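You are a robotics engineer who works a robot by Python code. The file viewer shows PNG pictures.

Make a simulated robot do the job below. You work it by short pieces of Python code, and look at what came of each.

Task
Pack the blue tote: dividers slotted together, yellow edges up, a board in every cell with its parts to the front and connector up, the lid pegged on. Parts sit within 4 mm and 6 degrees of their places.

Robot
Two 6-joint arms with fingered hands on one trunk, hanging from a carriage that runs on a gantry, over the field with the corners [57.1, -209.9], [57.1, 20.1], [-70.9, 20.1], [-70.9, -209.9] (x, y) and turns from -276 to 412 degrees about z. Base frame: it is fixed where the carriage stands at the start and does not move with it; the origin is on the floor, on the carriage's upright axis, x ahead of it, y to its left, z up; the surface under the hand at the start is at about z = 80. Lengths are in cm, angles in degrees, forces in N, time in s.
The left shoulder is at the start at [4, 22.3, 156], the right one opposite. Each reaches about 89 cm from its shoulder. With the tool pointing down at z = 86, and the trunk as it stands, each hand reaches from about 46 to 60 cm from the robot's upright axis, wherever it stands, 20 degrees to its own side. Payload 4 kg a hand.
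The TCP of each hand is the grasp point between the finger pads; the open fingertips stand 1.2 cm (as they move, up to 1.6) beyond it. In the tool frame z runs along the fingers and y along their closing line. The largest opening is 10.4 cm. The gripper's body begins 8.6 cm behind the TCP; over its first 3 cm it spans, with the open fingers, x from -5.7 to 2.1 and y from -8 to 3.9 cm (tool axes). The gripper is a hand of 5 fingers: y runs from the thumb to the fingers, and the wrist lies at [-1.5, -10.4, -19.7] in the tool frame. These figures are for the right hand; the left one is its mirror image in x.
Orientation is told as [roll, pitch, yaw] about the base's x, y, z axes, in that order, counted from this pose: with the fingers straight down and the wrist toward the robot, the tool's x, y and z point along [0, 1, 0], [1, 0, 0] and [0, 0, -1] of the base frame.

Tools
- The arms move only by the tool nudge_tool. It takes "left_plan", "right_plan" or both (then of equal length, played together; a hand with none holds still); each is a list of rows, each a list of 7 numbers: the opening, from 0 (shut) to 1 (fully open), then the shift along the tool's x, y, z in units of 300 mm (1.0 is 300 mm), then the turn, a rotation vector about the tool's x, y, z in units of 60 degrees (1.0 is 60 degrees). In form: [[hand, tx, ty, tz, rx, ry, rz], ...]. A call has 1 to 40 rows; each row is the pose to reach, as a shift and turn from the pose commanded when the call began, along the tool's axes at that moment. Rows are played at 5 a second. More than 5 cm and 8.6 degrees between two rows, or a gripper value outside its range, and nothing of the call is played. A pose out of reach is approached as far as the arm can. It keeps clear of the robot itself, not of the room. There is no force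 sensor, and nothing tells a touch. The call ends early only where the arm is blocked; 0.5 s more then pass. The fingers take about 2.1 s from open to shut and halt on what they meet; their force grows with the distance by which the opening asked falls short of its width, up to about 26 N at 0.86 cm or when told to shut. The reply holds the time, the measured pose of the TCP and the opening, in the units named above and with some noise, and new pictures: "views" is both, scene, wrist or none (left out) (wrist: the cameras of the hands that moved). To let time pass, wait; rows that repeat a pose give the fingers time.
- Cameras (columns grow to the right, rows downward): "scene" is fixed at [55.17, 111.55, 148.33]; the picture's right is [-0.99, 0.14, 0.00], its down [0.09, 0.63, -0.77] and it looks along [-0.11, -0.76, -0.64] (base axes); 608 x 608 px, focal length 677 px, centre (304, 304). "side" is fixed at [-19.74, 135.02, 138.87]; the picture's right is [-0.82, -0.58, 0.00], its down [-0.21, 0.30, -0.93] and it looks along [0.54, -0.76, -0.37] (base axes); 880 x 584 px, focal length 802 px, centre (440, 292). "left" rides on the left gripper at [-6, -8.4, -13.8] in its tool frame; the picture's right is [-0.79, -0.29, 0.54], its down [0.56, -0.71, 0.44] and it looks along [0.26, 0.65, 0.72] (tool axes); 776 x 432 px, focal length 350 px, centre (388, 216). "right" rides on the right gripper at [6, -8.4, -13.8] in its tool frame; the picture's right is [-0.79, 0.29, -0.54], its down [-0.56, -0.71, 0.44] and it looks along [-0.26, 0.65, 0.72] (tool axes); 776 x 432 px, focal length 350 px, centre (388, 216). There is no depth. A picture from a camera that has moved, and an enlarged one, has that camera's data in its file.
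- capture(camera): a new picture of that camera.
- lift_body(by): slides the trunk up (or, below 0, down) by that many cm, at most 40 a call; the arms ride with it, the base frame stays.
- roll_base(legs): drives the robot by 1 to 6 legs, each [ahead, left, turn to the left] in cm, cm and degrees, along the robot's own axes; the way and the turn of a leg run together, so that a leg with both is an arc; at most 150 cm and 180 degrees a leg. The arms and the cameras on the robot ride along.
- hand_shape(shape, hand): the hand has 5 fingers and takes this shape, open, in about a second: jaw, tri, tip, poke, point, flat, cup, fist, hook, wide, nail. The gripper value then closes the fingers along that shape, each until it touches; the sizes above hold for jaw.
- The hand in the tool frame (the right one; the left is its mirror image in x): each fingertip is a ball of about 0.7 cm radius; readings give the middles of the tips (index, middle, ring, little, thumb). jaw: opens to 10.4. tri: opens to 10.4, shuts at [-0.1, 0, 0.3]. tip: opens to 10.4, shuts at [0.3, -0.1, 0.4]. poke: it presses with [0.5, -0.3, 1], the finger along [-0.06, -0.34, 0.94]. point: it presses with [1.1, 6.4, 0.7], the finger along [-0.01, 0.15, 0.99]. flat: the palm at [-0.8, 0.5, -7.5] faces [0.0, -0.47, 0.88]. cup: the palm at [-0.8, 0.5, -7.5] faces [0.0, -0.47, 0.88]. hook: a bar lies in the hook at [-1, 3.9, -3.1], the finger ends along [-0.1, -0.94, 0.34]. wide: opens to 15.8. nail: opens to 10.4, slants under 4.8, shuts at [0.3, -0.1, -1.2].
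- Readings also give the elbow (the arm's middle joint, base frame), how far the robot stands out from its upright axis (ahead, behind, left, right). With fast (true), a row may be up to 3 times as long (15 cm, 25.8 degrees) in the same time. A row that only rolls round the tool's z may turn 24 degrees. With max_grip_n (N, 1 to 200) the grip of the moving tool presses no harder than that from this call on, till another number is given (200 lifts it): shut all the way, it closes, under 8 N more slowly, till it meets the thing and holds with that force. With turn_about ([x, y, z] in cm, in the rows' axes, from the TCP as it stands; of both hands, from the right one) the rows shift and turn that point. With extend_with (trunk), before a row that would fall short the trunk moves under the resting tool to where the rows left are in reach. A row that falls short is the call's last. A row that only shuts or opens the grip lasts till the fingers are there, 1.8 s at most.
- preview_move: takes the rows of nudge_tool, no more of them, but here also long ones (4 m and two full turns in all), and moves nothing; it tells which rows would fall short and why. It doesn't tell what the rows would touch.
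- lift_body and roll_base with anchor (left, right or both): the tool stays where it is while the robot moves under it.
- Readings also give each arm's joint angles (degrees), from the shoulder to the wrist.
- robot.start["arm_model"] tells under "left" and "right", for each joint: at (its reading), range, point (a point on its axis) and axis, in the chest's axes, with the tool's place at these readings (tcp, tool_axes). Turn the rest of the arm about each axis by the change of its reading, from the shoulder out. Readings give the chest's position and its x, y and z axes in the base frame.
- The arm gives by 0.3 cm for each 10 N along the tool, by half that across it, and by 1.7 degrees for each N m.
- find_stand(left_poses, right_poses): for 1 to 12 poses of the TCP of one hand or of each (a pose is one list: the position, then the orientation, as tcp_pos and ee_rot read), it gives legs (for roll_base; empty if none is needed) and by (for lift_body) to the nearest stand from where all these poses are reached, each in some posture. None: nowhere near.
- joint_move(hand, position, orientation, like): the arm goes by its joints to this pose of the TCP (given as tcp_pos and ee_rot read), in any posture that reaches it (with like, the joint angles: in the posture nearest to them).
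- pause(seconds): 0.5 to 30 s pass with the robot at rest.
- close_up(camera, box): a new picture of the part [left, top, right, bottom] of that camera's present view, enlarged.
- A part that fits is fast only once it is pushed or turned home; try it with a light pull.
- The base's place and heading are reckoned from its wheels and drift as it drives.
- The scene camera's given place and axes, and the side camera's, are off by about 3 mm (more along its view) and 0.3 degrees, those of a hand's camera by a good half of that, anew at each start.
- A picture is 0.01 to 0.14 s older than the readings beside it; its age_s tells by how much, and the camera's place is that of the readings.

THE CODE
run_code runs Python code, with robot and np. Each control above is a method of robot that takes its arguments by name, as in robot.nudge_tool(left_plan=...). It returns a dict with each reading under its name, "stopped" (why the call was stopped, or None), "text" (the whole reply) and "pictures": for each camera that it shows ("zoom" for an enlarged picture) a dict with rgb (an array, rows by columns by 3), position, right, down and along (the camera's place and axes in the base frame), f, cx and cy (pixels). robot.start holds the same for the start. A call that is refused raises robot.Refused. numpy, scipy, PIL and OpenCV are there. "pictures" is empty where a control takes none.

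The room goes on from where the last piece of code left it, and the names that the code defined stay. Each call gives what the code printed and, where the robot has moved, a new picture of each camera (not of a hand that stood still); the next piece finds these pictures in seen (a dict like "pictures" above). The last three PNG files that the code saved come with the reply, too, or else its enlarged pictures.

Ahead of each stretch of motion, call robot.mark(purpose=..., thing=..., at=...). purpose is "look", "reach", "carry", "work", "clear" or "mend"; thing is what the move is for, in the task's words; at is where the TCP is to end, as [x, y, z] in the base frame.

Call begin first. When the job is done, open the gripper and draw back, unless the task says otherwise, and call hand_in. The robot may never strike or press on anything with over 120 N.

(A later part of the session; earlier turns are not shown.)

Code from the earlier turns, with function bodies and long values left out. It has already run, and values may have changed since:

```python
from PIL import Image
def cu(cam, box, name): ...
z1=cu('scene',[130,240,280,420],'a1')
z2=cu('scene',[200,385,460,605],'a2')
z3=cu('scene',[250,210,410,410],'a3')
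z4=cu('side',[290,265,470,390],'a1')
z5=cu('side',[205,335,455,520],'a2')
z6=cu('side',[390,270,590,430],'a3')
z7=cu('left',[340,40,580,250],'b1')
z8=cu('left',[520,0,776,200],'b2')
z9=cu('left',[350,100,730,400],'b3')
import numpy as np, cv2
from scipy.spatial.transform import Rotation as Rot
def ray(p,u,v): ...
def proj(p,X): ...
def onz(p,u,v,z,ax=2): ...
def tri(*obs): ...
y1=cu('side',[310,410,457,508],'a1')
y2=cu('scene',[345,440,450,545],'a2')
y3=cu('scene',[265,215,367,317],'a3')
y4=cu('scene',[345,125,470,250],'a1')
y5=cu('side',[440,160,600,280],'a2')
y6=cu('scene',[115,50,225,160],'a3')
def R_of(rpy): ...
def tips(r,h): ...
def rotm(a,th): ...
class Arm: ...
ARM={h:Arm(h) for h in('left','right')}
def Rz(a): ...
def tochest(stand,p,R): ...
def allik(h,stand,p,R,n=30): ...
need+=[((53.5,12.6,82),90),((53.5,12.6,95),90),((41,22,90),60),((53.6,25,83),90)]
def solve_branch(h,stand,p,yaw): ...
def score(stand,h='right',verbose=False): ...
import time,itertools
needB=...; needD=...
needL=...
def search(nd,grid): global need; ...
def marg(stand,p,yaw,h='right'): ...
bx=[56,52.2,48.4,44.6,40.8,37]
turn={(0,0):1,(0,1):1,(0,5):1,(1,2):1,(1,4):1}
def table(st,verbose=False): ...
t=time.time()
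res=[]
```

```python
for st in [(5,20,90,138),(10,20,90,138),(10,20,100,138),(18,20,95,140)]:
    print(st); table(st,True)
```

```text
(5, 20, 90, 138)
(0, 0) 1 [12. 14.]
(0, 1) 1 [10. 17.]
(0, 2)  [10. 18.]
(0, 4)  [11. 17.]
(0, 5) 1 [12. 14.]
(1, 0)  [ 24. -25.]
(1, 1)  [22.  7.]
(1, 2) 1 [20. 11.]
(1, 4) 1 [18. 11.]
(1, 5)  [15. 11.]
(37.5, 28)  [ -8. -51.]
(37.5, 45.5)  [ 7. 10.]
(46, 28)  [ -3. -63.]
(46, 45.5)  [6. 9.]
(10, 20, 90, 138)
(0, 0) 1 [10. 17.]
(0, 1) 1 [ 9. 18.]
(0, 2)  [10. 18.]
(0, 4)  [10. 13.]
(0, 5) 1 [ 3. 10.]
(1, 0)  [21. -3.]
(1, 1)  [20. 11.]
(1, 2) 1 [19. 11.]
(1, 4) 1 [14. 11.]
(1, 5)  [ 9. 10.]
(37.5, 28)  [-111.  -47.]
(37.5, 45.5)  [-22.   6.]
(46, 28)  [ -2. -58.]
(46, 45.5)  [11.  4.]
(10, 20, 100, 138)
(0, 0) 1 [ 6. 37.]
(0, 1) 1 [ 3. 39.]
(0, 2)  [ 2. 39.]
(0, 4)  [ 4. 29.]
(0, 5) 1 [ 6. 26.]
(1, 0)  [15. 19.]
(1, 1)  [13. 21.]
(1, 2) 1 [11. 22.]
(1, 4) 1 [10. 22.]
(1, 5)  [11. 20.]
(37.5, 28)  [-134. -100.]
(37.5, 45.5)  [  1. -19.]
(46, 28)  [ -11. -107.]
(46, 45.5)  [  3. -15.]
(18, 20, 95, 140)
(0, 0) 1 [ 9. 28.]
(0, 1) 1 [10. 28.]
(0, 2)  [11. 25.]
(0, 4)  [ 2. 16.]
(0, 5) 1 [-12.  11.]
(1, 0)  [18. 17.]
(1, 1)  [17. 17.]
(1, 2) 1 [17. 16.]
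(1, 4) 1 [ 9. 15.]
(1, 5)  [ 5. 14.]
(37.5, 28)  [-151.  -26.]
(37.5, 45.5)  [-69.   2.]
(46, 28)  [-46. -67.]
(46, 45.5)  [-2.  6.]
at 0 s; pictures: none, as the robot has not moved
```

```python
nA=[((66.5,36.7,86),0),((66.5,36.7,95),0),((41,32,86),90),((41,32,96),90)]
nA+=[((bx[c],60.5,z),yaw) for c,yaw in((0,180),(1,180),(2,0),(4,0),(5,180)) for z in (87,95)]
nA+=[((x,28,z),0) for x in (37.5,46) for z in (87,96.5)]
nB=[((bx[c],70.5,z),yaw) for c,yaw in((0,0),(1,0),(2,180),(4,180),(5,0)) for z in (87,95)]
nB+=[((x,y,z),0) for x in (37.5,46) for y in (36.8,45.5) for z in (87,96.5)]
t=time.time()
print(search(nA,[(-2,1,4,7),(8,11,14,17),(80,85,90,95),(138,141,144)]),time.time()-t)
print(search(nB,[(-2,1,4,7),(17,20),(80,85,90,95),(135,138,141,144)]),time.time()-t)
print(search(nA+nB,[(-2,1,4),(17,19),(80,85,90,95),(138,141,144)]),time.time()-t)
```

```text
[(-11.6, (7, 17, 85, 144)), (-11.8, (4, 17, 80, 138)), (-14.5, (4, 11, 90, 138)), (-15.4, (7, 11, 90, 141)), (-15.5, (7, 11, 95, 144)), (-15.6, (1, 17, 80, 138)), (-15.7, (7, 14, 90, 144)), (-15.9, (7, 17, 90, 144)), (-15.9, (7, 11, 90, 138)), (-17.2, (7, 8, 95, 138))] 7.812177419662476
[(6.6, (4, 20, 95, 141)), (3.2, (4, 20, 90, 138)), (2.9, (7, 20, 95, 144)), (0.6, (4, 20, 95, 138)), (0.6, (1, 20, 85, 135)), (0.6, (1, 17, 95, 138)), (0.3, (4, 20, 85, 138)), (0.2, (7, 17, 95, 138)), (0.0, (7, 20, 95, 141)), (-0.2, (4, 17, 95, 138))] 14.325612306594849
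[(-22.2, (4, 19, 80, 138)), (-24.4, (4, 17, 80, 138)), (-25.0, (1, 19, 80, 141)), (-25.5, (4, 19, 85, 138)), (-25.6, (-2, 17, 85, 138)), (-25.7, (4, 17, 95, 144)), (-25.8, (4, 19, 80, 141)), (-25.8, (1, 19, 80, 138)), (-26.0, (1, 17, 90, 141)), (-27.1, (4, 19, 90, 141))] 16.9586284160614
at 0 s; pictures: none, as the robot has not moved
```

```python
nA=[((66.5,36.7,86),0),((66.5,36.7,95),0),((41,32,86),90),((41,32,96),90),((41,41,86),90)]
nA+=[((bx[c],y,z),0) for c,y in((2,60.5),(4,60.5),(0,70.5),(5,70.5)) for z in (87,96)]
nA+=[((x,28,z),0) for x in (37.5,46) for z in (87,96.5)]
t=time.time()
print(search(nA,[(-10,-4,2,8,14),(12,16,20),(50,60,70,80,90),(138,144)]),time.time()-t)
for pk,pl in((180,0),(0,180)):
    nB=[((bx[c],y,z),pk) for c,y in((0,60.5),(5,60.5),(2,70.5),(4,70.5)) for z in (87,96)]
    nB+=[((x,y,z),pl) for x,y in ((37.5,45.5),(46,45.5),(46,36.8)) for z in (87,96.5)]
    print(search(nB,[(0,5,10,15,20,25),(16,20),(85,95,105,115),(139,144,149)]),time.time()-t)
```

```text
[(-2.9, (2, 16, 80, 144)), (-9.5, (2, 20, 70, 138)), (-11.6, (2, 16, 80, 138)), (-12.7, (8, 16, 90, 144)), (-22.0, (2, 12, 90, 138)), (-22.2, (-10, 20, 70, 138)), (-23.0, (-4, 20, 70, 138)), (-24.1, (-4, 16, 80, 138)), (-24.6, (8, 20, 80, 144)), (-24.7, (2, 20, 80, 138))] 8.89815878868103
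[(11.7, (15, 16, 115, 149)), (11.4, (10, 20, 105, 149)), (9.6, (10, 16, 115, 149)), (9.1, (10, 20, 105, 144)), (8.8, (10, 16, 105, 144)), (6.6, (15, 20, 115, 149)), (4.0, (10, 20, 115, 149)), (2.9, (5, 20, 105, 144)), (2.8, (5, 20, 95, 139)), (2.2, (20, 16, 115, 149))] 16.04082703590393
[(13.0, (10, 16, 95, 149)), (9.1, (5, 16, 85, 144)), (8.5, (5, 20, 85, 149)), (8.4, (5, 16, 95, 149)), (7.6, (5, 16, 85, 139)), (7.2, (20, 16, 105, 149)), (6.6, (15, 16, 95, 149)), (4.4, (15, 20, 95, 149)), (3.2, (10, 20, 85, 149)), (3.0, (0, 16, 85, 139))] 21.598840951919556
at 0 s; pictures: none, as the robot has not moved
```

```python
def bfk(a,Q):
    N=len(Q);R=np.tile(np.eye(3),(N,1,1));t=np.zeros((N,3));Ps=[];As=[]
    for i in range(6):
        Ps.append(R@a.P[i]+t);As.append(R@a.A[i])
        ax=a.A[i];K=np.array([[0,-ax[2],ax[1]],[ax[2],0,-ax[0]],[-ax[1],ax[0],0]]);th=np.radians(Q[:,i]-a.q0[i])[:,None,None]
        Ri=np.eye(3)+np.sin(th)*K+(1-np.cos(th))*(K@K)
        t=t+np.einsum('nij,nj->ni',R,a.P[i]-Ri@a.P[i]);R=R@Ri
    p=R@a.t+t;As=np.stack(As,1);Ps=np.stack(Ps,1)
    J=np.concatenate([np.cross(As,p[:,None]-Ps),As*30],2).transpose(0,2,1)
    return p,R@a.R,J
def bik(a,P,RR,Q,it=18):
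    Q=Q.copy();act=np.arange(len(Q));err=np.zeros(len(Q))
    for k in range(it):
        p,R,J=bfk(a,Q[act])
        D=RR[act]@R.transpose(0,2,1)
        w=0.5*np.stack([D[:,2,1]-D[:,1,2],D[:,0,2]-D[:,2,0],D[:,1,0]-D[:,0,1]],1)
        e=np.concatenate([P[act]-p,30*w],1);n=np.linalg.norm(e,axis=1);err[act]=n
        dq=np.degrees((J.transpose(0,2,1)@np.linalg.solve(J@J.transpose(0,2,1)+(0.05+0.5*np.minimum(n,20))[:,None,None]*np.eye(6),e[...,None]))[...,0])
        dq*=np.minimum(1,20/(np.abs(dq).max(1)+1e-9))[:,None]
        Q[act]+=dq;act=act[n>0.05]
        if not len(act):break
    return Q,err
gx=np.arange(9,73,3.);gy=np.arange(-72,25,3.);gz=np.arange(-75,-32,3.);gw=np.arange(-135,136,15.)
G=np.stack(np.meshgrid(gx,gy,gz,indexing='ij'),-1).reshape(-1,3)
MG=np.zeros((len(gx),len(gy),len(gz),len(gw)));a=ARM['right'];t=time.time()
for k,w in enumerate(gw):
    Q=np.tile([-10,5,90,0.45*w,-55-abs(w)*0.35,-w],(len(G),1)).astype(float)
    Q,e=bik(a,G,np.tile(R_of([0,0,w]),(len(G),1,1)),Q)
    m=np.minimum(np.minimum(Q-a.rng[:,0],a.rng[:,1]-Q).min(1),np.minimum(Q[:,2]-20,-Q[:,4]-15))
    m=np.where(e>0.1,-30,np.maximum(m,-30));MG[...,k]=m.reshape(MG.shape[:3])
print(time.time()-t)
from scipy.interpolate import RegularGridInterpolator as RGI
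MI=RGI((gx,gy,gz,gw),MG,bounds_error=False,fill_value=-30)
def bsearch(h,nd,grid,dz=(0,),top=5):
    S=np.array(list(itertools.product(*grid)),float);c,s=np.cos(np.radians(S[:,2])),np.sin(np.radians(S[:,2]));best=np.full(len(S),99.)
    sg=1 if h=='right' else -1
    for p,yaw in nd:
        dx,dy=p[0]-S[:,0],p[1]-S[:,1];w=(yaw-S[:,2]+180)%360-180
        m=np.max([MI(np.stack([c*dx+s*dy,sg*(-s*dx+c*dy),p[2]-S[:,3]-d,sg*w],1)) for d in dz],0)
        best=np.minimum(best,m)
    o=np.argsort(-best)[:top];return [(round(best[i],1),S[i].tolist()) for i in o]
grid=[np.arange(-20,57,3),np.arange(-10,21,3),np.arange(-30,181,7.5),np.arange(135,163,3)]
nDiv=[((66.5,36.7,86),0),((66.5,36.7,95),0),((38.3,36.7,86),0),((38.3,36.7,96),0)]
nS=[((54,36.7,86),0),((60,36.7,95),0)]
nStr=[((bx[c],y,z),0) for c,y in((2,60.5),(4,60.5),(0,70.5),(5,70.5)) for z in (87,96)]+[((x,y,z),0) for x in (37.5,46) for y in(28,36.8) for z in (87,96.5)]
for h in ARM:
    print(h,'long',bsearch(h,nDiv,grid,top=2))
    print(h,'straight boards',bsearch(h,nStr,grid,top=3))
    for w in (90,-90):
        nn=nDiv+nS+[((41,y,z),w) for y in (32,41) for z in (86,96)]
        print(h,w,'div',bsearch(h,nn,grid,top=2)); print(h,w,'all',bsearch(h,nn+nStr,grid,top=2))
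print(time.time()-t)
```

```text
24.38050150871277
left long [(np.float64(24.7), [22.0, -10.0, 22.5, 147.0]), (np.float64(24.3), [31.0, -10.0, 30.0, 150.0])]
left straight boards [(np.float64(6.1), [55.0, 11.0, 67.5, 150.0]), (np.float64(4.2), [46.0, 5.0, 45.0, 150.0]), (np.float64(4.2), [40.0, 5.0, 30.0, 153.0])]
left 90 div [(np.float64(21.5), [55.0, -10.0, 52.5, 150.0]), (np.float64(21.5), [46.0, -10.0, 45.0, 153.0])]
left 90 all [(np.float64(-2.5), [46.0, 2.0, 37.5, 150.0]), (np.float64(-3.1), [49.0, 2.0, 45.0, 147.0])]
left -90 div [(np.float64(21.3), [7.0, 2.0, 0.0, 147.0]), (np.float64(21.3), [-2.0, 14.0, -22.5, 147.0])]
left -90 all [(np.float64(4.2), [40.0, 5.0, 30.0, 153.0]), (np.float64(3.7), [34.0, 5.0, 22.5, 153.0])]
right long [(np.float64(28.5), [-5.0, 14.0, 90.0, 150.0]), (np.float64(28.2), [-8.0, 20.0, 75.0, 147.0])]
right straight boards [(np.float64(6.8), [4.0, 17.0, 90.0, 144.0]), (np.float64(4.8), [7.0, 8.0, 105.0, 141.0]), (np.float64(4.7), [4.0, 14.0, 90.0, 141.0])]
right 90 div [(np.float64(20.5), [1.0, -1.0, 90.0, 147.0]), (np.float64(20.4), [-11.0, 14.0, 67.5, 141.0])]
right 90 all [(np.float64(0.2), [7.0, 17.0, 90.0, 147.0]), (np.float64(-3.2), [10.0, 14.0, 97.5, 147.0])]
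right -90 div [(np.float64(4.7), [43.0, -1.0, 135.0, 159.0]), (np.float64(2.4), [37.0, -7.0, 135.0, 156.0])]
right -90 all [(np.float64(-26.2), [43.0, -1.0, 135.0, 135.0]), (np.float64(-29.7), [43.0, -4.0, 135.0, 135.0])]
41.86892318725586
at 0 s; pictures: none, as the robot has not moved
```

```python
nPick=[((bx[c],y,z),0) for c in (0,5) for y in (60.5,70.5) for z in (87,95)]
nC0=[((x,y,z),0) for x in (37.5,46) for y in(28,36.8) for z in (87,96)]
nC180=[((x,y,z),180) for x,y in ((37.5,45.5),(46,45.5),(46,36.8)) for z in (87,96)]
nn=nDiv+nS+[((41,y,z),90) for y in (32.4,41) for z in (86,95)]
grid=[np.arange(-2,14,1.5),np.arange(8,20.1,1.5),np.arange(78,108,3),np.arange(138,153,2)]
for dz in ((0,),(-3,0,3),(-6,-3,0,3,6)):
    print(dz,bsearch('right',nn+nPick+nC0+nC180,grid,dz=dz,top=4))
    print(dz,'boards',bsearch('right',nPick+nC0+nC180,grid,dz=dz,top=3))
nLid=[((53.5,12.6,82),90),((53.5,12.6,92),90),((41,36.7,92),0),((41,22,90),45),((41,51,90),45),((53.6,25,83),45),((53.6,48,83),45)]
print(bsearch('right',nLid+nn,[np.arange(-14,14,3),np.arange(-10,20.1,3),np.arange(45,108,7.5),np.arange(138,153,3)]))
```

```text
(0,) [(np.float64(1.5), [5.5, 20.0, 84.0, 146.0]), (np.float64(1.4), [7.0, 18.5, 90.0, 148.0]), (np.float64(1.4), [7.0, 20.0, 87.0, 148.0]), (np.float64(0.7), [5.5, 20.0, 87.0, 148.0])]
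(0,) boards [(np.float64(5.6), [2.5, 20.0, 81.0, 142.0]), (np.float64(5.2), [1.0, 20.0, 78.0, 140.0]), (np.float64(5.2), [1.0, 20.0, 81.0, 142.0])]
(-3, 0, 3) [(np.float64(7.9), [4.0, 18.5, 84.0, 146.0]), (np.float64(6.6), [2.5, 18.5, 81.0, 144.0]), (np.float64(6.6), [2.5, 20.0, 78.0, 144.0]), (np.float64(6.5), [4.0, 20.0, 81.0, 146.0])]
(-3, 0, 3) boards [(np.float64(13.4), [-0.5, 20.0, 81.0, 142.0]), (np.float64(12.9), [2.5, 17.0, 87.0, 144.0]), (np.float64(12.9), [1.0, 20.0, 84.0, 144.0])]
(-6, -3, 0, 3, 6) [(np.float64(10.9), [2.5, 15.5, 84.0, 142.0]), (np.float64(10.9), [2.5, 18.5, 81.0, 146.0]), (np.float64(10.8), [1.0, 17.0, 81.0, 142.0]), (np.float64(10.6), [-0.5, 18.5, 78.0, 142.0])]
(-6, -3, 0, 3, 6) boards [(np.float64(18.1), [1.0, 14.0, 90.0, 142.0]), (np.float64(17.7), [1.0, 17.0, 87.0, 144.0]), (np.float64(17.5), [1.0, 15.5, 87.0, 142.0])]
[(np.float64(10.4), [-8.0, 20.0, 60.0, 147.0]), (np.float64(8.5), [-11.0, 20.0, 52.5, 141.0]), (np.float64(7.3), [-5.0, 20.0, 60.0, 150.0]), (np.float64(6.9), [-11.0, 17.0, 52.5, 138.0]), (np.float64(6.3), [-11.0, 20.0, 60.0, 144.0])]
at 0 s; pictures: none, as the robot has not moved
```

```python
for z in (139,142,145,148):
    print(z,[round(float(MI([p[0],-p[1],p[2]-z,-w])[0]),0) for p,w in nDiv+nS+[((41,y,zz),-90) for y in (32.4,41) for zz in (86,95)]+[((41,y,zz),90) for y in (32.4,41) for zz in (86,95)]])
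c1=cu('scene',[282,325,384+14,427+14],'a1')
c2=cu('side',[390,335,537,432],'a2')
c3=cu('side',[465,275,612,372],'a3')
```

```text
139 [19.0, 34.0, 33.0, 17.0, 37.0, 37.0, 19.0, 15.0, 20.0, 18.0, 15.0, 12.0, 25.0, 11.0]
142 [5.0, 33.0, 33.0, 21.0, 35.0, 36.0, 22.0, 16.0, 22.0, 18.0, 16.0, 14.0, 27.0, 16.0]
145 [-20.0, 30.0, 30.0, 26.0, 31.0, 35.0, 24.0, 17.0, 25.0, 19.0, 16.0, 15.0, 27.0, 20.0]
148 [-30.0, 19.0, 25.0, 31.0, 26.0, 34.0, 28.0, 19.0, 24.0, 20.0, 17.0, 15.0, 27.0, 25.0]
a1 (608, 608, 3) {'position': [55.17, 111.55, 148.33], 'right': [-0.9898, 0.1423, 0.0], 'down': [0.091, 0.6326, -0.7691], 'along': [-0.1095, -0.7613, -0.6391], 'f': 3546.1, 'cx': 115.3, 'cy': -110.1, 'age_s': 0.075}
a2 (584, 880, 3) {'position': [-19.74, 135.02, 138.87], 'right': [-0.8176, -0.5758, 0.0], 'down': [-0.2109, 0.2995, -0.9305], 'along': [0.5357, -0.7608, -0.3663], 'f': 4802.7, 'cx': 299.3, 'cy': -255.8, 'age_s': 0.088}
a3 (584, 880, 3) {'position': [-19.74, 135.02, 138.87], 'right': [-0.8176, -0.5758, 0.0], 'down': [-0.2109, 0.2995, -0.9305], 'along': [0.5357, -0.7608, -0.3663], 'f': 4802.7, 'cx': -149.7, 'cy': 103.4, 'age_s': 0.088}
at 0 s; pictures: a1.png, a2.png, a3.png
```

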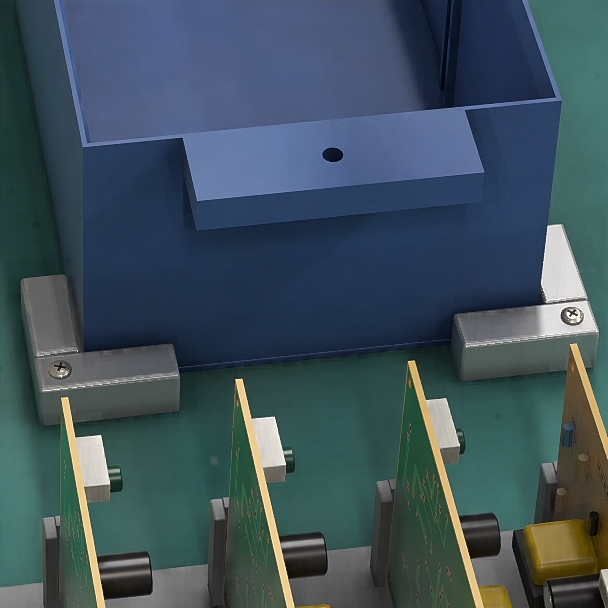

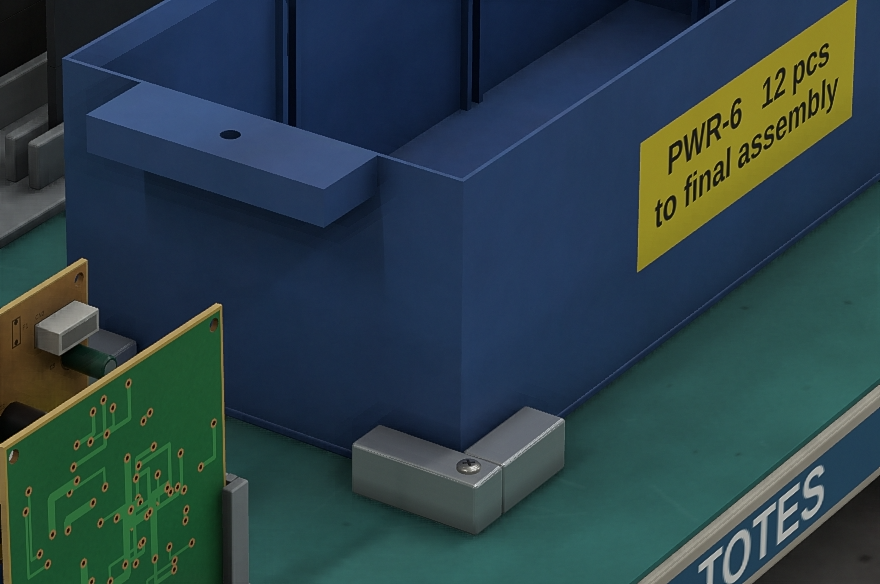

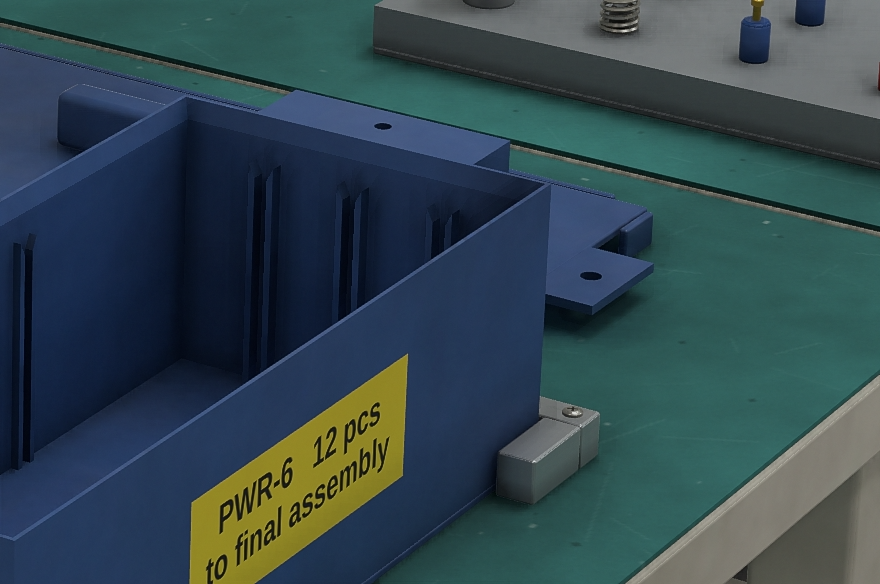

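```python
c4=cu('scene',[135,320,265,420],'b1')
c5=cu('scene',[135,215,255,325],'b2')
c6=cu('right',[0,80,300,400],'b3')
```

```text
b1 (608, 608, 3) {'position': [55.17, 111.55, 148.33], 'right': [-0.9898, 0.1423, 0.0], 'down': [0.091, 0.6326, -0.7691], 'along': [-0.1095, -0.7613, -0.6391], 'f': 3164.2, 'cx': 790.4, 'cy': -4.7, 'age_s': 0.075}
b2 (608, 608, 3) {'position': [55.17, 111.55, 148.33], 'right': [-0.9898, 0.1423, 0.0], 'down': [0.091, 0.6326, -0.7691], 'along': [-0.1095, -0.7613, -0.6391], 'f': 3427.9, 'cx': 856.3, 'cy': 476.3, 'age_s': 0.075}
b3 (432, 776, 3) {'position': [53.89, 9.88, 111.97], 'right': [0.2862, -0.7888, 0.544], 'down': [-0.7069, -0.5571, -0.4358], 'along': [0.6468, -0.26, -0.7171], 'f': 472.0, 'cx': 523.8, 'cy': 183.6, 'age_s': 0.019}
at 0 s; pictures: b1.png, b2.png, b3.png
```

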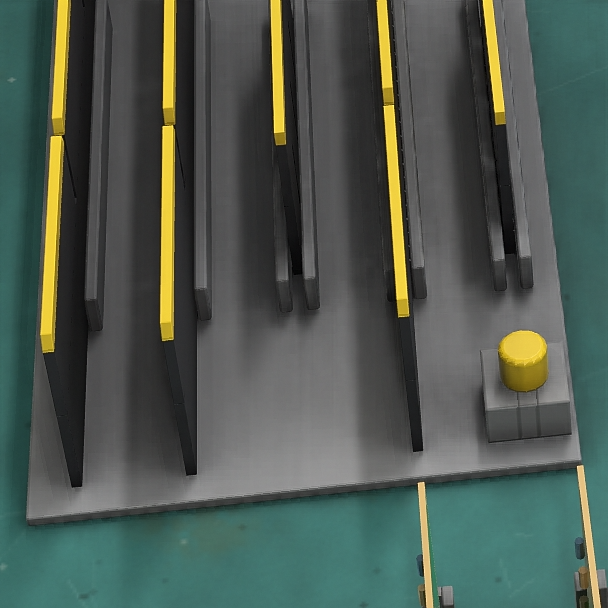

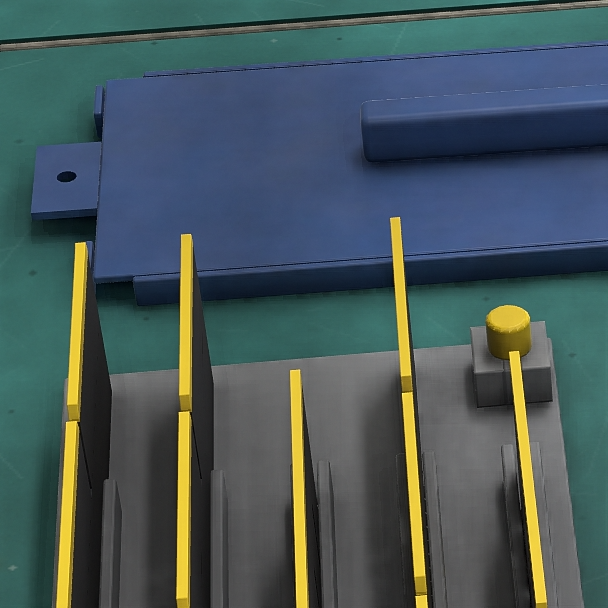

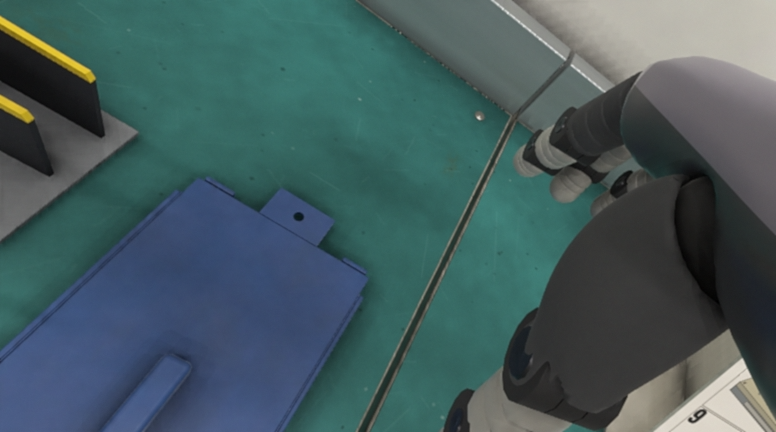

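```python
from scipy.optimize import least_squares
for p in (z1,z2,z3,y2,y3,y4,y6,c1,c4,c5): p['cam']='scene'
for p in (z4,z5,z6,y1,y5,c2,c3): p['cam']='side'
for p in (z7,z8,z9): p['cam']='left'
c6['cam']='right'
OBS={
'rim_hl':[(y3,58.5,118),(c3,186,96.5),(z7,652,148),(z8,370,241)],
'rim_ll':[(y3,497,84),(c3,550.5,183.5),(z9,656,133),(z8,598,417)],
'rim_lh':[(c1,561.5,100.5),(c2,464,181)],
'rim_hh':[(c1,82.5,147),(c2,62.5,58),(z9,193,229)],
'hole_l':[(y3,274,76.5),(c3,383,126.5),(z8,496.5,299)],
'hole_h':[(c1,332.5,155),(c2,230.5,134.5)],
'ear_hh':[(c1,197,200.5),(c2,87,115)],
'ear_lh':[(c1,484,172),(c2,324,189)],
'ear_hl':[(y3,139,64.5),(c3,296,89.5),(z8,459,236)],
'ear_ll':[(y3,397,45),(c3,510,141),(z8,601,338)],
'screw_lh':[(c1,572,314.5),(c2,468.5,464.5)],
'screw_ll':[(c3,572,410.5),(z9,669,191)],
'peg_h':[(c4,522.5,346),(z4,413,455),(z7,247,388)],
'peg_l':[(c5,508,316),(z7,564,169)],
'lidhole_h':[(c5,66.5,177),(z4,692,104),(z8,328,45),(c6,298.5,216.5)],
'lidhole_l':[(c3,591,276),(z8,765,297)],
'S1h':[(c4,499.5,114),(z4,526,301),(z7,295,308)],
'S1l':[(c5,513.5,351.5),(z4,713,199),(z7,452,198)],
'L1h':[(c4,402.5,305),(z4,314,349)],
'L1l':[(c5,395,217.5),(z4,755,122),(z7,535,90)],
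'S2h':[(c4,279.5,134),(z4,383,258),(z7,263,245)],
'S2l':[(c5,295,370),(z4,573,162),(z7,403,141)],
'L2h':[(c4,166.5,327),(z4,173,305)],
'L2l':[(c5,186.5,234.5),(z4,622,89),(z7,480,44),(c6,30,111)],
'L3h':[(c4,47,339),(z4,106,283)],
'L3l':[(c5,81,243),(z4,558,72),(z7,455,23),(c6,92,71)],
'rack_lh':[(z2,579,513),(z5,499,554)],
'rack_hh':[(z2,48,585),(z5,68,354)],
'b15l':[(y2,406.5,101),(y1,423,41)],
'b15h':[(y2,526,460),(y1,171.5,200)],
'b14h':[(y2,290,493),(y1,16,143)],
'b05l':[(c1,573.5,344.5),(c2,219,304)],
'b04l':[(c1,411.5,361.5),(c2,84.5,259)],
}
TL,TR=tips(robot.start,'left'),tips(robot.start,'right')
KN=[(TL[4],[(y4,528,349),(y5,632,447)]),(TL[3],[(y4,151,430),(y5,183,358)]),(TL[2],[(y4,103,445),(y5,213,397)]),(TL[0],[(y5,297,372)]),(TL[1],[(y5,254,393)]),
    (TR[4],[(y6,506,435)]),(TR[0],[(y6,117,477),(y5,125,188)])]
CAMS=['scene','side','left','right']
CAL={c:np.zeros(6) for c in CAMS}
def fix(p,cal=None):
    d=(CAL if cal is None else cal)[p['cam']]
    B=np.array([p['right'],p['down'],p['along']],float).T
    u,_,vt=np.linalg.svd(B);B=u@vt
    B2=B@cv2.Rodrigues(np.radians(d[3:]))[0]
    q=dict(p);q['position']=np.array(p['position'])+B@d[:3];q['right'],q['down'],q['along']=B2.T;return q
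def bundle(extra=None,verbose=True):
    names=list(OBS);X0=np.array([tri(*[(fix(p),u,v) for p,u,v in OBS[n]])[0] for n in names])
    def res(x):
        cal={c:x[6*i:6*i+6] for i,c in enumerate(CAMS)};X=dict(zip(names,x[24:].reshape(-1,3)));r=[];F={}
        def f(p):
            if id(p) not in F:F[id(p)]=fix(p,cal)
            return F[id(p)]
        for c in CAMS: r+=list(cal[c]/([.3,.3,.5,.3,.3,.3] if c in('scene','side') else [.18,.18,.25,.2,.2,.2]))
        for n in names:
            for p,u,v in OBS[n]: r+=list((proj(f(p),X[n])-[u,v])/1.2)
        for P,ob in KN:
            for p,u,v in ob: r+=list((proj(f(p),P)-[u,v])/(0.07*p['f']/np.linalg.norm(P-p['position'])))
        for grp in (['rim_hl','rim_ll','rim_lh','rim_hh','hole_l','hole_h','ear_hh','ear_lh','ear_hl','ear_ll'],['S1h','S1l','L1h','L1l','S2h','S2l','L2h','L2l','L3h','L3l'],['b15l','b15h','b14h','b05l','b04l']):
            z=np.array([X[n][2] for n in grp]);r+=list((z-z.mean())/0.03)
        if extra: r+=extra(X,f)
        return np.array(r)
    s=least_squares(res,np.r_[np.concatenate([CAL[c] for c in CAMS]),X0.ravel()],loss='soft_l1',f_scale=2)
    for i,c in enumerate(CAMS): CAL[c]=s.x[6*i:6*i+6]
    X=dict(zip(names,s.x[24:].reshape(-1,3)))
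    if verbose:
        print('cost',s.cost,len(s.fun));print(CAL)
        for n in names: print(n,X[n],[np.round(proj(fix(p),X[n])-[u,v],1).tolist() for p,u,v in OBS[n]])
        for P,ob in KN: print(P,[np.round(proj(fix(p),P)-[u,v],1).tolist() for p,u,v in ob])
    return X
X=bundle()
```

```text
cost 34.793163214897206 243
{'scene': array([-0.37, -0.3 , -0.29, -0.34,  0.24, -0.17]), 'side': array([ 0.29, -0.25, -0.3 ,  0.09, -0.13, -0.01]), 'left': array([ 0.06, -0.18, -0.14, -0.  ,  0.1 ,  0.01]), 'right': array([-0.07, -0.05, -0.24,  0.13, -0.06, -0.07])}
rim_hl [47.06 23.28 88.5 ] [[0.7, 0.1], [-0.4, -0.8], [-0.4, -0.7], [0.2, 0.1]]
rim_ll [35.25 23.24 88.51] [[0.7, -1.1], [-0.7, 0.6], [0.9, 0.5], [-0.7, -0.7]]
rim_lh [35.22 50.19 88.53] [[-0.2, -0.3], [-0.0, 0.7]]
rim_hh [47.14 50.19 88.51] [[0.2, 0.5], [0.4, -0.4], [-0.7, -1.2]]
hole_l [41.15 22.14 88.53] [[-0.5, 0.1], [-0.0, -0.1], [0.4, 0.8]]
hole_h [41.18 51.3  88.52] [[-0.1, 0.2], [0.2, -0.0]]
ear_hh [44.68 52.39 88.51] [[0.0, 0.6], [0.3, -0.8]]
ear_lh [37.68 52.4  88.53] [[-0.3, 0.3], [0.3, 0.1]]
ear_hl [44.65 21.04 88.52] [[-0.3, -0.5], [0.4, 0.2], [-0.5, 0.3]]
ear_ll [37.62 21.11 88.54] [[-0.2, 0.3], [0.2, 0.6], [0.1, -0.2]]
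screw_lh [34.5  50.94 81.54] [[0.0, -0.2], [-0.1, 0.2]]
screw_ll [34.5  22.55 81.53] [[-0.1, -0.0], [0.2, 0.1]]
peg_h [53.79 48.49 82.95] [[-0.1, 0.6], [0.8, -0.2], [-0.7, -0.9]]
peg_l [53.72 24.88 82.96] [[0.5, 0.5], [-0.2, -1.4]]
lidhole_h [68.09 12.49 81.09] [[0.1, -0.1], [0.6, -0.1], [-0.0, 1.3], [0.7, -1.3]]
lidhole_l [38.91 12.74 81.1 ] [[-0.4, -0.1], [0.3, 0.3]]
S1h [53.79 42.31 86.37] [[0.2, -0.5], [-0.9, -0.6], [0.7, 1.3]]
S1l [53.78 31.13 86.38] [[0.2, 0.4], [-0.2, -0.1], [0.4, -0.4]]
L1h [57.   49.71 86.38] [[0.0, -1.4], [-0.8, 2.1]]
L1l [56.96 23.84 86.37] [[0.3, 0.0], [-0.2, 0.1], [-0.1, -0.5]]
S2h [60.2  42.3  86.38] [[-0.2, -0.3], [-0.3, -0.3], [0.5, 1.6]]
S2l [60.19 31.16 86.39] [[-0.4, 0.9], [0.7, -0.6], [0.5, 0.3]]
L2h [63.4  49.68 86.38] [[-0.1, -0.5], [-0.2, 0.8]]
L2l [63.36 23.84 86.36] [[-0.2, -0.1], [0.2, -0.5], [-0.7, -0.8], [-0.5, 0.3]]
L3h [66.6  49.67 86.38] [[0.0, -0.8], [-0.6, 1.2]]
L3l [66.56 23.86 86.38] [[-0.1, -0.1], [-0.1, -0.1], [-0.2, 0.0], [-0.1, 0.4]]
rack_lh [34.52 76.68 80.33] [[0.2, -1.1], [-0.6, 0.6]]
rack_hh [58.89 76.66 80.21] [[-0.2, 0.9], [0.7, -0.5]]
b15l [36.56 67.82 88.15] [[0.1, -0.1], [-0.1, -0.1]]
b15h [36.59 75.6  88.22] [[-0.8, -0.2], [0.4, 2.1]]
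b14h [40.78 75.61 88.13] [[0.4, 0.6], [0.1, -1.7]]
b05l [36.76 57.83 88.15] [[0.1, -0.0], [-0.1, -0.2]]
b04l [40.57 57.83 88.15] [[0.1, 0.2], [0.0, -0.5]]
[ 26.2   41.54 104.56] [[1.3, 1.4], [1.8, 3.2]]
[ 37.65  47.   106.64] [[-3.2, -2.1], [-0.4, -2.1]]
[ 38.06  44.69 104.82] [[2.1, -3.3], [1.3, -2.6]]
[ 37.94  40.42 104.48] [[-0.9, -1.9]]
[ 38.07  42.59 104.4 ] [[-1.0, -2.7]]
[56.24  4.11 97.87] [[1.4, 2.0]]
[67.98  5.21 97.79] [[-2.8, 2.0], [0.5, 2.2]]
at 0 s; pictures: none, as the robot has not moved
```

```python
def cz(cam,box):
    p=robot.close_up(camera=cam,box=[float(b) for b in box])['pictures']['zoom'];p['cam']=cam;return p
def rect(p,o,ax,ay,rx,ry,s=50,gain=1.,grid=1.,fixed=False):
    q=p if fixed else fix(p)
    a=np.arange(rx[0],rx[1],np.sign(rx[1]-rx[0])/s);b=np.arange(ry[0],ry[1],np.sign(ry[1]-ry[0])/s)
    A,B=np.meshgrid(a,b);P=np.array(o,float)+A[...,None]*np.array(ax,float)+B[...,None]*np.array(ay,float)
    uv=proj(q,P.reshape(-1,3)).reshape(*A.shape,2).astype(np.float32)-0.5
    im=np.clip(cv2.remap(p['rgb'],uv[...,0],uv[...,1],cv2.INTER_CUBIC)*gain,0,255).astype(np.uint8).copy()
    if grid:
        for v in np.arange(np.ceil(min(rx)/grid)*grid,max(rx),grid):
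            i=int(round(abs(v-rx[0])*s));cv2.line(im,(i,0),(i,8),(255,80,80),1);cv2.line(im,(i,im.shape[0]-8),(i,im.shape[0]),(255,80,80),1);cv2.putText(im,'%g'%round(v,1),(i-8,20),0,0.35,(255,255,255),1)
        for v in np.arange(np.ceil(min(ry)/grid)*grid,max(ry),grid):
            i=int(round(abs(v-ry[0])*s));cv2.line(im,(0,i),(8,i),(255,80,80),1);cv2.putText(im,'%g'%round(v,1),(10,i+4),0,0.35,(255,255,255),1)
    return im
def save(im,n): Image.fromarray(im).save(n+'.png')
save(rect(y3,[0,24.0,0],[1,0,0],[0,0,1],(47.5,35),(89,79.5),s=70,gain=2.2),'a1')
w=cz('side',[400,280,510,390])
save(rect(w,[46.4,0,0],[0,1,0],[0,0,1],(45,29),(89,79.5),s=60,gain=3),'a2')
w=cz('left',[405,125,515,225])
save(rect(w,[53.64,0,0],[0,1,0],[0,0,1],(43,30.5),(87,80),s=60,gain=2.5),'a3')
```

```text
at 0 s; pictures: a1.png, a2.png, a3.png
```

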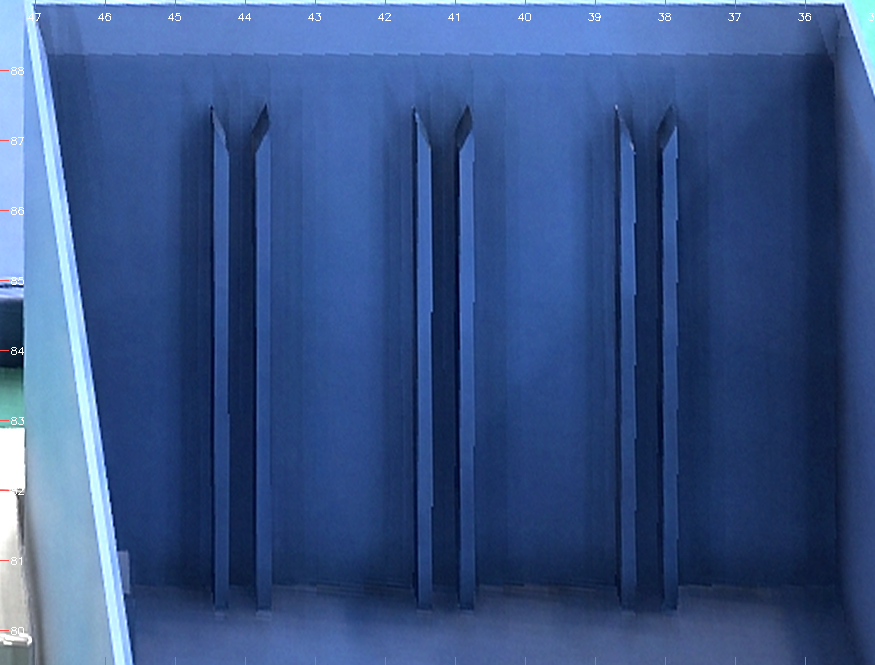

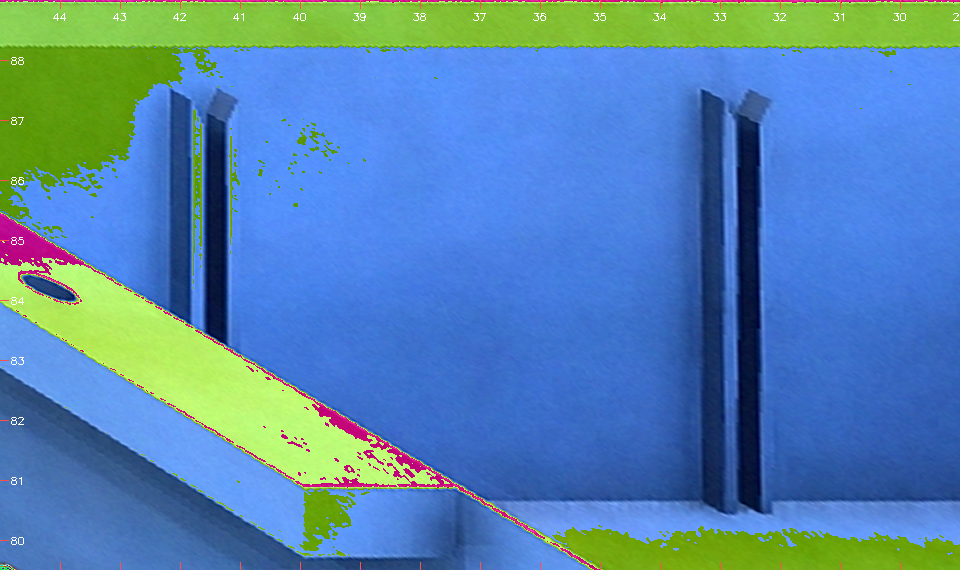

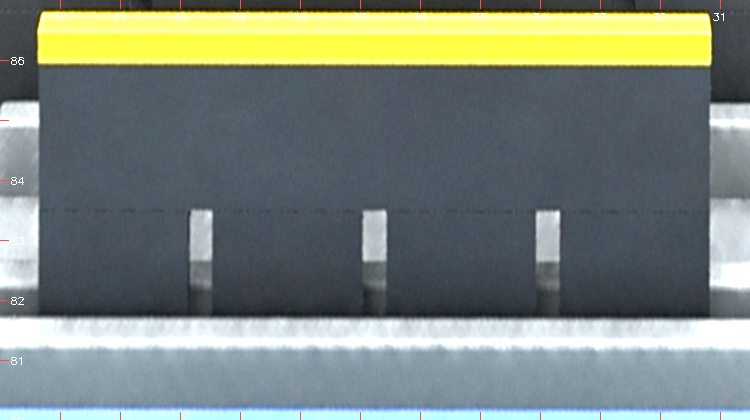

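```python
w=cz('side',[345,290,455,375])
save(rect(w,[56.83,0,0],[0,1,0],[0,0,1],(50.5,23),(87,80),s=45,gain=2.5),'a1')
a=ARM['right'];q=a.q0.copy()
for z in (156,152,148,144,141):
    q,e=a.ik(np.array([62.16,4.03,98.1-z]),R_of([0,0,0]),q,lim=False);print(z,q,round(e,2))
S0=robot.start['pictures']['scene'];S0['cam']='scene';D0=robot.start['pictures']['side'];D0['cam']='side'
print('sign base',onz(fix(S0),178,168,80.2),onz(fix(S0),83,174,80.2),'sign top',tri((fix(S0),78,42),(fix(D0),470,134)))
print(rect.__name__, robot.preview_move(left_plan=[[0.2,-0.16,0.83,0.3,0,0,0]])['text'])
```

```text
156 [  40.01  -17.8    28.1   148.29   35.5  -152.34] 0.0
152 [  32.54  -19.16   47.52  152.99   46.09 -162.08] 0.0
148 [  29.86  -20.64   58.47  154.29   53.72 -166.79] 0.01
144 [  28.95  -22.15   66.52  154.57   60.4  -170.05] 0.0
141 [  29.03  -23.28   71.41  154.42   65.06 -172.01] 0.0
sign base [ 63.   -15.87  80.2 ] [ 82.11 -15.96  80.2 ] sign top (array([ 77.47, -14.39, 106.96]), [0.03, 0.03])
rect every row is in reach
left fingertips at the last pose, as now bent (base frame): [[62.8, 35.7, 95.3], [62.9, 37.8, 95.2], [62.9, 39.9, 95.6], [62.5, 42.3, 97.4], [51.1, 36.8, 95.4]]
at 0 s; pictures: scene, side, a1.png
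```

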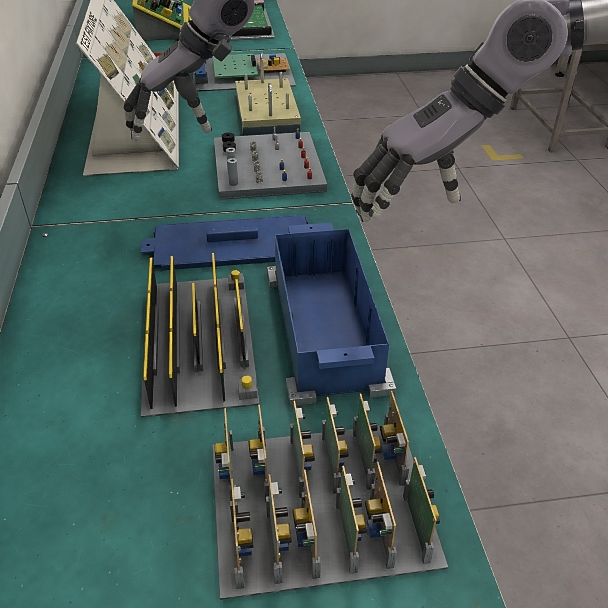

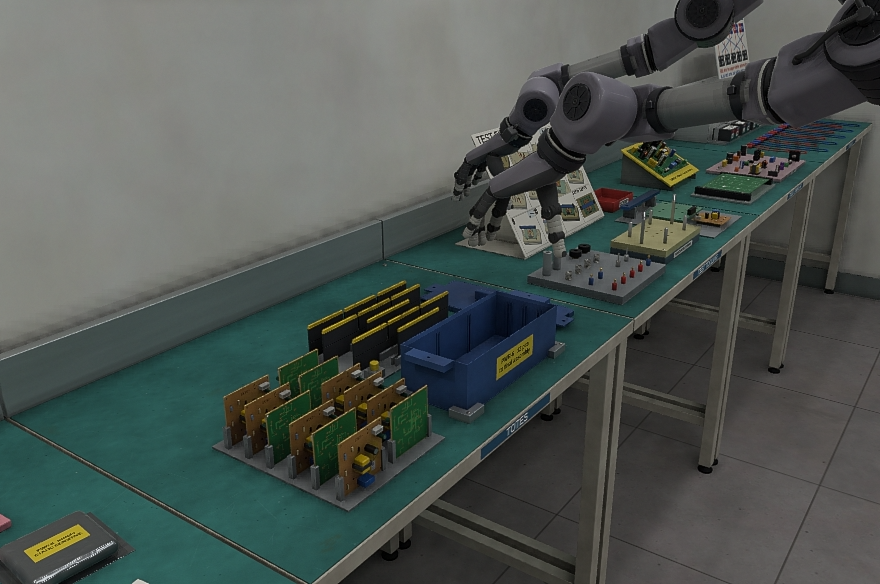

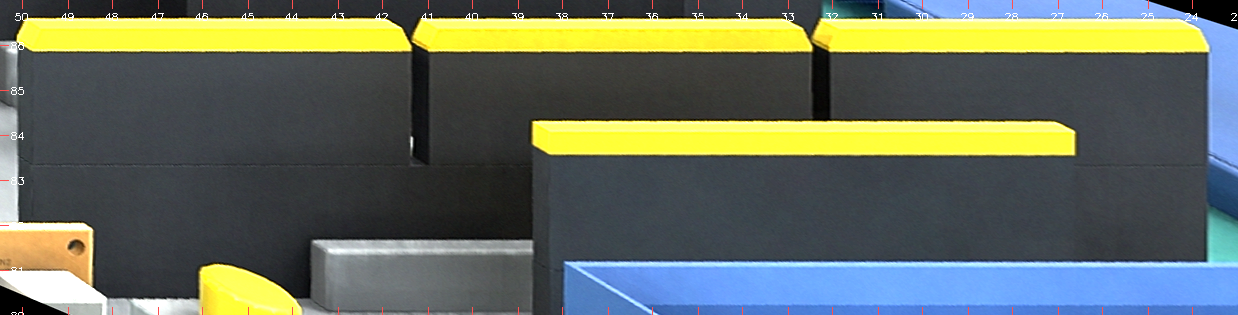

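```python
a=ARM['right']
for P,yaw in (((46.6,-36.9,116),-84),((46,-33,115),-60)):
    q1,e=solve_branch('right',(0,0,0,156),P,yaw);print(q1,e)
    for s in np.linspace(0,1,11):
        p,R,Ps=a.fk(a.q0+(q1-a.q0)*s);print(p+[0,0,156],R[:,2],Ps[-1]+[0,0,156])
print(tri((fix(S0),272,83),(fix(D0),673,193)))
```

```text
[  14.69   -0.96   97.14  -39.03 -103.73   71.84] 0.0017684434539665768
[62.16  4.03 98.13] [ 0.  0. -1.] [ 55.01   2.53 113.46]
[ 69.05   0.75 102.  ] [ 0.35  0.06 -0.93] [ 56.84  -0.78 113.69]
[ 72.89  -0.61 106.94] [ 0.59  0.19 -0.78] [ 58.04  -3.98 114.45]
[ 73.5   -0.59 110.72] [ 0.66  0.37 -0.66] [ 58.53  -7.09 115.41]
[ 71.67  -0.67 112.  ] [ 0.56  0.53 -0.64] [ 58.37 -10.26 116.4 ]
[ 68.51  -2.41 110.94] [ 0.37  0.59 -0.72] [ 57.62 -13.7  117.46]
[ 64.89  -6.68 108.88] [ 0.15  0.54 -0.83] [ 56.33 -17.46 118.82]
[ 61.15 -13.34 107.47] [-0.03  0.43 -0.9 ] [ 54.43 -21.42 120.81]
[ 57.16 -21.44 107.95] [-0.12  0.31 -0.94] [ 51.83 -25.19 123.63]
[ 52.48 -29.74 110.83] [-0.1   0.19 -0.98] [ 48.45 -28.21 127.25]
[ 46.6 -36.9 116. ] [-0. -0. -1.] [ 44.36 -29.96 131.34]
[  7.22  -5.84 106.   -37.11 -91.3   51.47] 0.0008831075354056348
[62.16  4.03 98.13] [ 0.  0. -1.] [ 55.01   2.53 113.46]
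[ 68.45   0.98 101.65] [ 0.34  0.04 -0.94] [ 56.43  -0.34 113.58]
[ 72.05  -0.44 106.32] [ 0.58  0.13 -0.8 ] [ 57.28  -3.19 114.23]
[ 72.8   -0.6  110.21] [ 0.68  0.28 -0.67] [ 57.48  -6.   115.16]
[ 71.28  -0.61 112.05] [ 0.64  0.43 -0.63] [ 57.04  -8.88 116.2 ]
[ 68.41  -1.82 111.69] [ 0.5   0.51 -0.7 ] [ 56.02 -11.97 117.33]
[ 64.93  -5.15 110.1 ] [ 0.33  0.48 -0.81] [ 54.43 -15.34 118.72]
[ 61.15 -10.76 108.68] [ 0.15  0.38 -0.91] [ 52.23 -18.93 120.6 ]
[ 56.97 -18.   108.69] [ 0.03  0.25 -0.97] [ 49.32 -22.45 123.19]
[ 52.05 -25.81 110.78] [-0.03  0.13 -0.99] [ 45.62 -25.49 126.5 ]
[ 46. -33. 115.] [-0. -0. -1.] [ 41.13 -27.57 130.34]
(array([ 40.  , -38.59,  91.13]), [3.11, 3.11])
at 0 s; pictures: none, as the robot has not moved
```

```python
CMD={};LAST={'r':robot.start};GRIP={'left':1.0,'right':1.0}
def sync(h,r=None):
    r=r or LAST['r'];CMD[h]=[np.array(r[h+'_tcp_pos'],float),R_of(r[h+'_ee_rot'])]
CMD['left']=[np.array([32.16,41.55,104.72]),R_of([0,0,0])]
def rpy(R): return Rot.from_matrix(R@R_of([0,0,0]).T).as_euler('xyz',degrees=True)
def show(r,h):
    LAST['r']=r
    print('t',r['time'],'stopped',r['stopped'],'pos',r[h+'_tcp_pos'],'rot',r[h+'_ee_rot'],'gap',r[h+'_finger_gap'],'chest',r['chest position'][2],'| cmd',CMD[h][0],rpy(CMD[h][1]),'q',r[h+'_joint angles'])
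def plan(h,wps):
    """wps: dicts p, R(optional), g(optional), v cm/row, r blend radius at this point"""
    p0,R0=CMD[h];P=[p0];Rs=[R0];Gs=[GRIP[h]];V=[];Rad=[0]
    for w in wps:
        P.append(np.array(w.get('p',P[-1]),float));Rs.append(w.get('R',Rs[-1]));Gs.append(w.get('g',Gs[-1]));V.append(w.get('v',3.5));Rad.append(w.get('r',0))
    n=len(V);rv=[Rot.from_matrix(Rs[i].T@Rs[i+1]).as_rotvec() for i in range(n)]
    L=[np.linalg.norm(P[i+1]-P[i]) for i in range(n)]
    T=[max(L[i]/V[i],np.degrees(np.linalg.norm(rv[i]))/7.6,abs(Gs[i+1]-Gs[i])*9,0.3) for i in range(n)]
    # overlap neighbouring segments in time to round the corners
    ov=[0]+[min(Rad[i]/max(L[i-1],1e-6)*T[i-1],Rad[i]/max(L[i],1e-6)*T[i],0.45*T[i-1],0.45*T[i]) for i in range(1,n)]+[0]
    ov[-1]=min(0.8,0.45*T[-1]);ov[0]=min(0.6,0.45*T[0])
    t0=np.r_[0,np.cumsum(T)]
    def ramp(t,c,w): # integral of a smoothed step at c, half-width w
        if w<1e-6: return max(t-c,0)
        return 0 if t<=c-w else (t-c if t>=c+w else (t-c+w)**2/(4*w))
    ta,tb=-ov[0],t0[-1]+ov[-1];N=int(np.ceil(tb-ta-1e-6));out=[]
    for t in np.linspace(ta,tb,N+1)[1:]:
        f=[(ramp(t,t0[i],ov[i])-ramp(t,t0[i+1],ov[i+1]))/T[i] for i in range(n)]
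        p=P[0]+sum(f[i]*(P[i+1]-P[i]) for i in range(n));g=Gs[0]+sum(f[i]*(Gs[i+1]-Gs[i]) for i in range(n));R=Rs[0]
        for i in range(n): R=R@Rot.from_rotvec(f[i]*rv[i]).as_matrix()
        out.append((p,R,float(np.clip(g,0,1))))
    return out
def rows_of(h,poses):
    p0,R0=CMD[h]
    return [[g]+(R0.T@(p-p0)/30).tolist()+(np.degrees(Rot.from_matrix(R0.T@R).as_rotvec())/60).tolist() for p,R,g in poses]
def play(h,poses,**kw):
    for i in range(0,len(poses),40):
        ch=poses[i:i+40]
        r=robot.nudge_tool(**{h+'_plan':rows_of(h,ch)},**kw)
        CMD[h]=[ch[-1][0].copy(),ch[-1][1].copy()];GRIP[h]=ch[-1][2]
        show(r,h)
        if r['stopped'] or np.linalg.norm(np.array(r[h+'_tcp_pos'])-CMD[h][0])>0.8:
            print('!!',r['text']);sync(h,r);raise RuntimeError('move fell short')
    return r
def go(h,*wps,**kw): return play(h,plan(h,wps),**kw)
def grip(h,g,**kw): return play(h,[(CMD[h][0],CMD[h][1],g)],**kw)
def prev(h,*wps): print(robot.preview_move(**{h+'_plan':rows_of(h,plan(h,wps))[:40]})['text'])
Y=lambda yaw:R_of([0,0,yaw])

robot.mark(purpose='clear',thing='right hand, out of the way of the dividers',at=[46.6,-36.9,116])
r=robot.joint_move(hand='right',position=[46.6,-36.9,116],orientation=[0,0,-84],like=[14.7,-1,0,97,-39,-104,72]);sync('right',r);show(r,'right')
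robot.mark(purpose='reach',thing='long divider',at=[56.98,36.76,85.9])
r=robot.hand_shape(shape='tri',hand='left');print(r['text'])
```

```text
t 4.8 stopped None pos [46.55, -36.89, 116.03] rot [0.2, -0.2, -84.0] gap 10.37 chest 155.9 | cmd [ 46.55 -36.89 116.03] [  0.2  -0.2 -84. ] q [14.6, -1.0, 0.0, 97.3, -39.2, -103.6, 71.9]
time: 5.7
left_tcp_pos: [32.14, 41.54, 104.77]
left_ee_rot: [-0.1, 0.0, 0.0]
left_finger_gap: 10.39
left_shape: tri
left_fingertips: [[-1.12, 5.8, 0.28], [1.05, 5.93, 0.36], [2.66, -0.71, -5.1], [4.19, -1.01, -5.49], [0.0, -5.94, 0.2]]
left_joint angles: [-36.0, 40.4, 0.0, 116.4, 16.9, -40.8, 26.2]
left_elbow: [-8.74, 44.46, 132.7]
right_tcp_pos: [46.56, -36.87, 115.99]
right_ee_rot: [0.0, -0.1, -83.9]
right_finger_gap: 10.37
right_shape: jaw
right_fingertips: [[1.16, 5.8, 0.38], [-1.01, 5.94, 0.39], [-3.12, 5.85, 0.02], [-5.54, 5.54, -1.8], [0.06, -5.94, 0.28]]
right_joint angles: [14.7, -1.0, 0.0, 97.2, -39.1, -103.6, 71.7]
right_elbow: [15.72, -21.6, 123.5]
trunk travel left (down, up): [-73.3, 6.7]
robot x, y, heading: [0.25, 0.1, -0.4]
stands out: [53.3, 16.1, 52.2, 44.7]
chest position: [0.13, -0.05, 155.9]
chest axes: [[1.0, 0.0, 0.0], [0.0, 1.0, 0.0], [0.0, 0.0, 1.0]]
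at 6 s; pictures: scene, right, side
```

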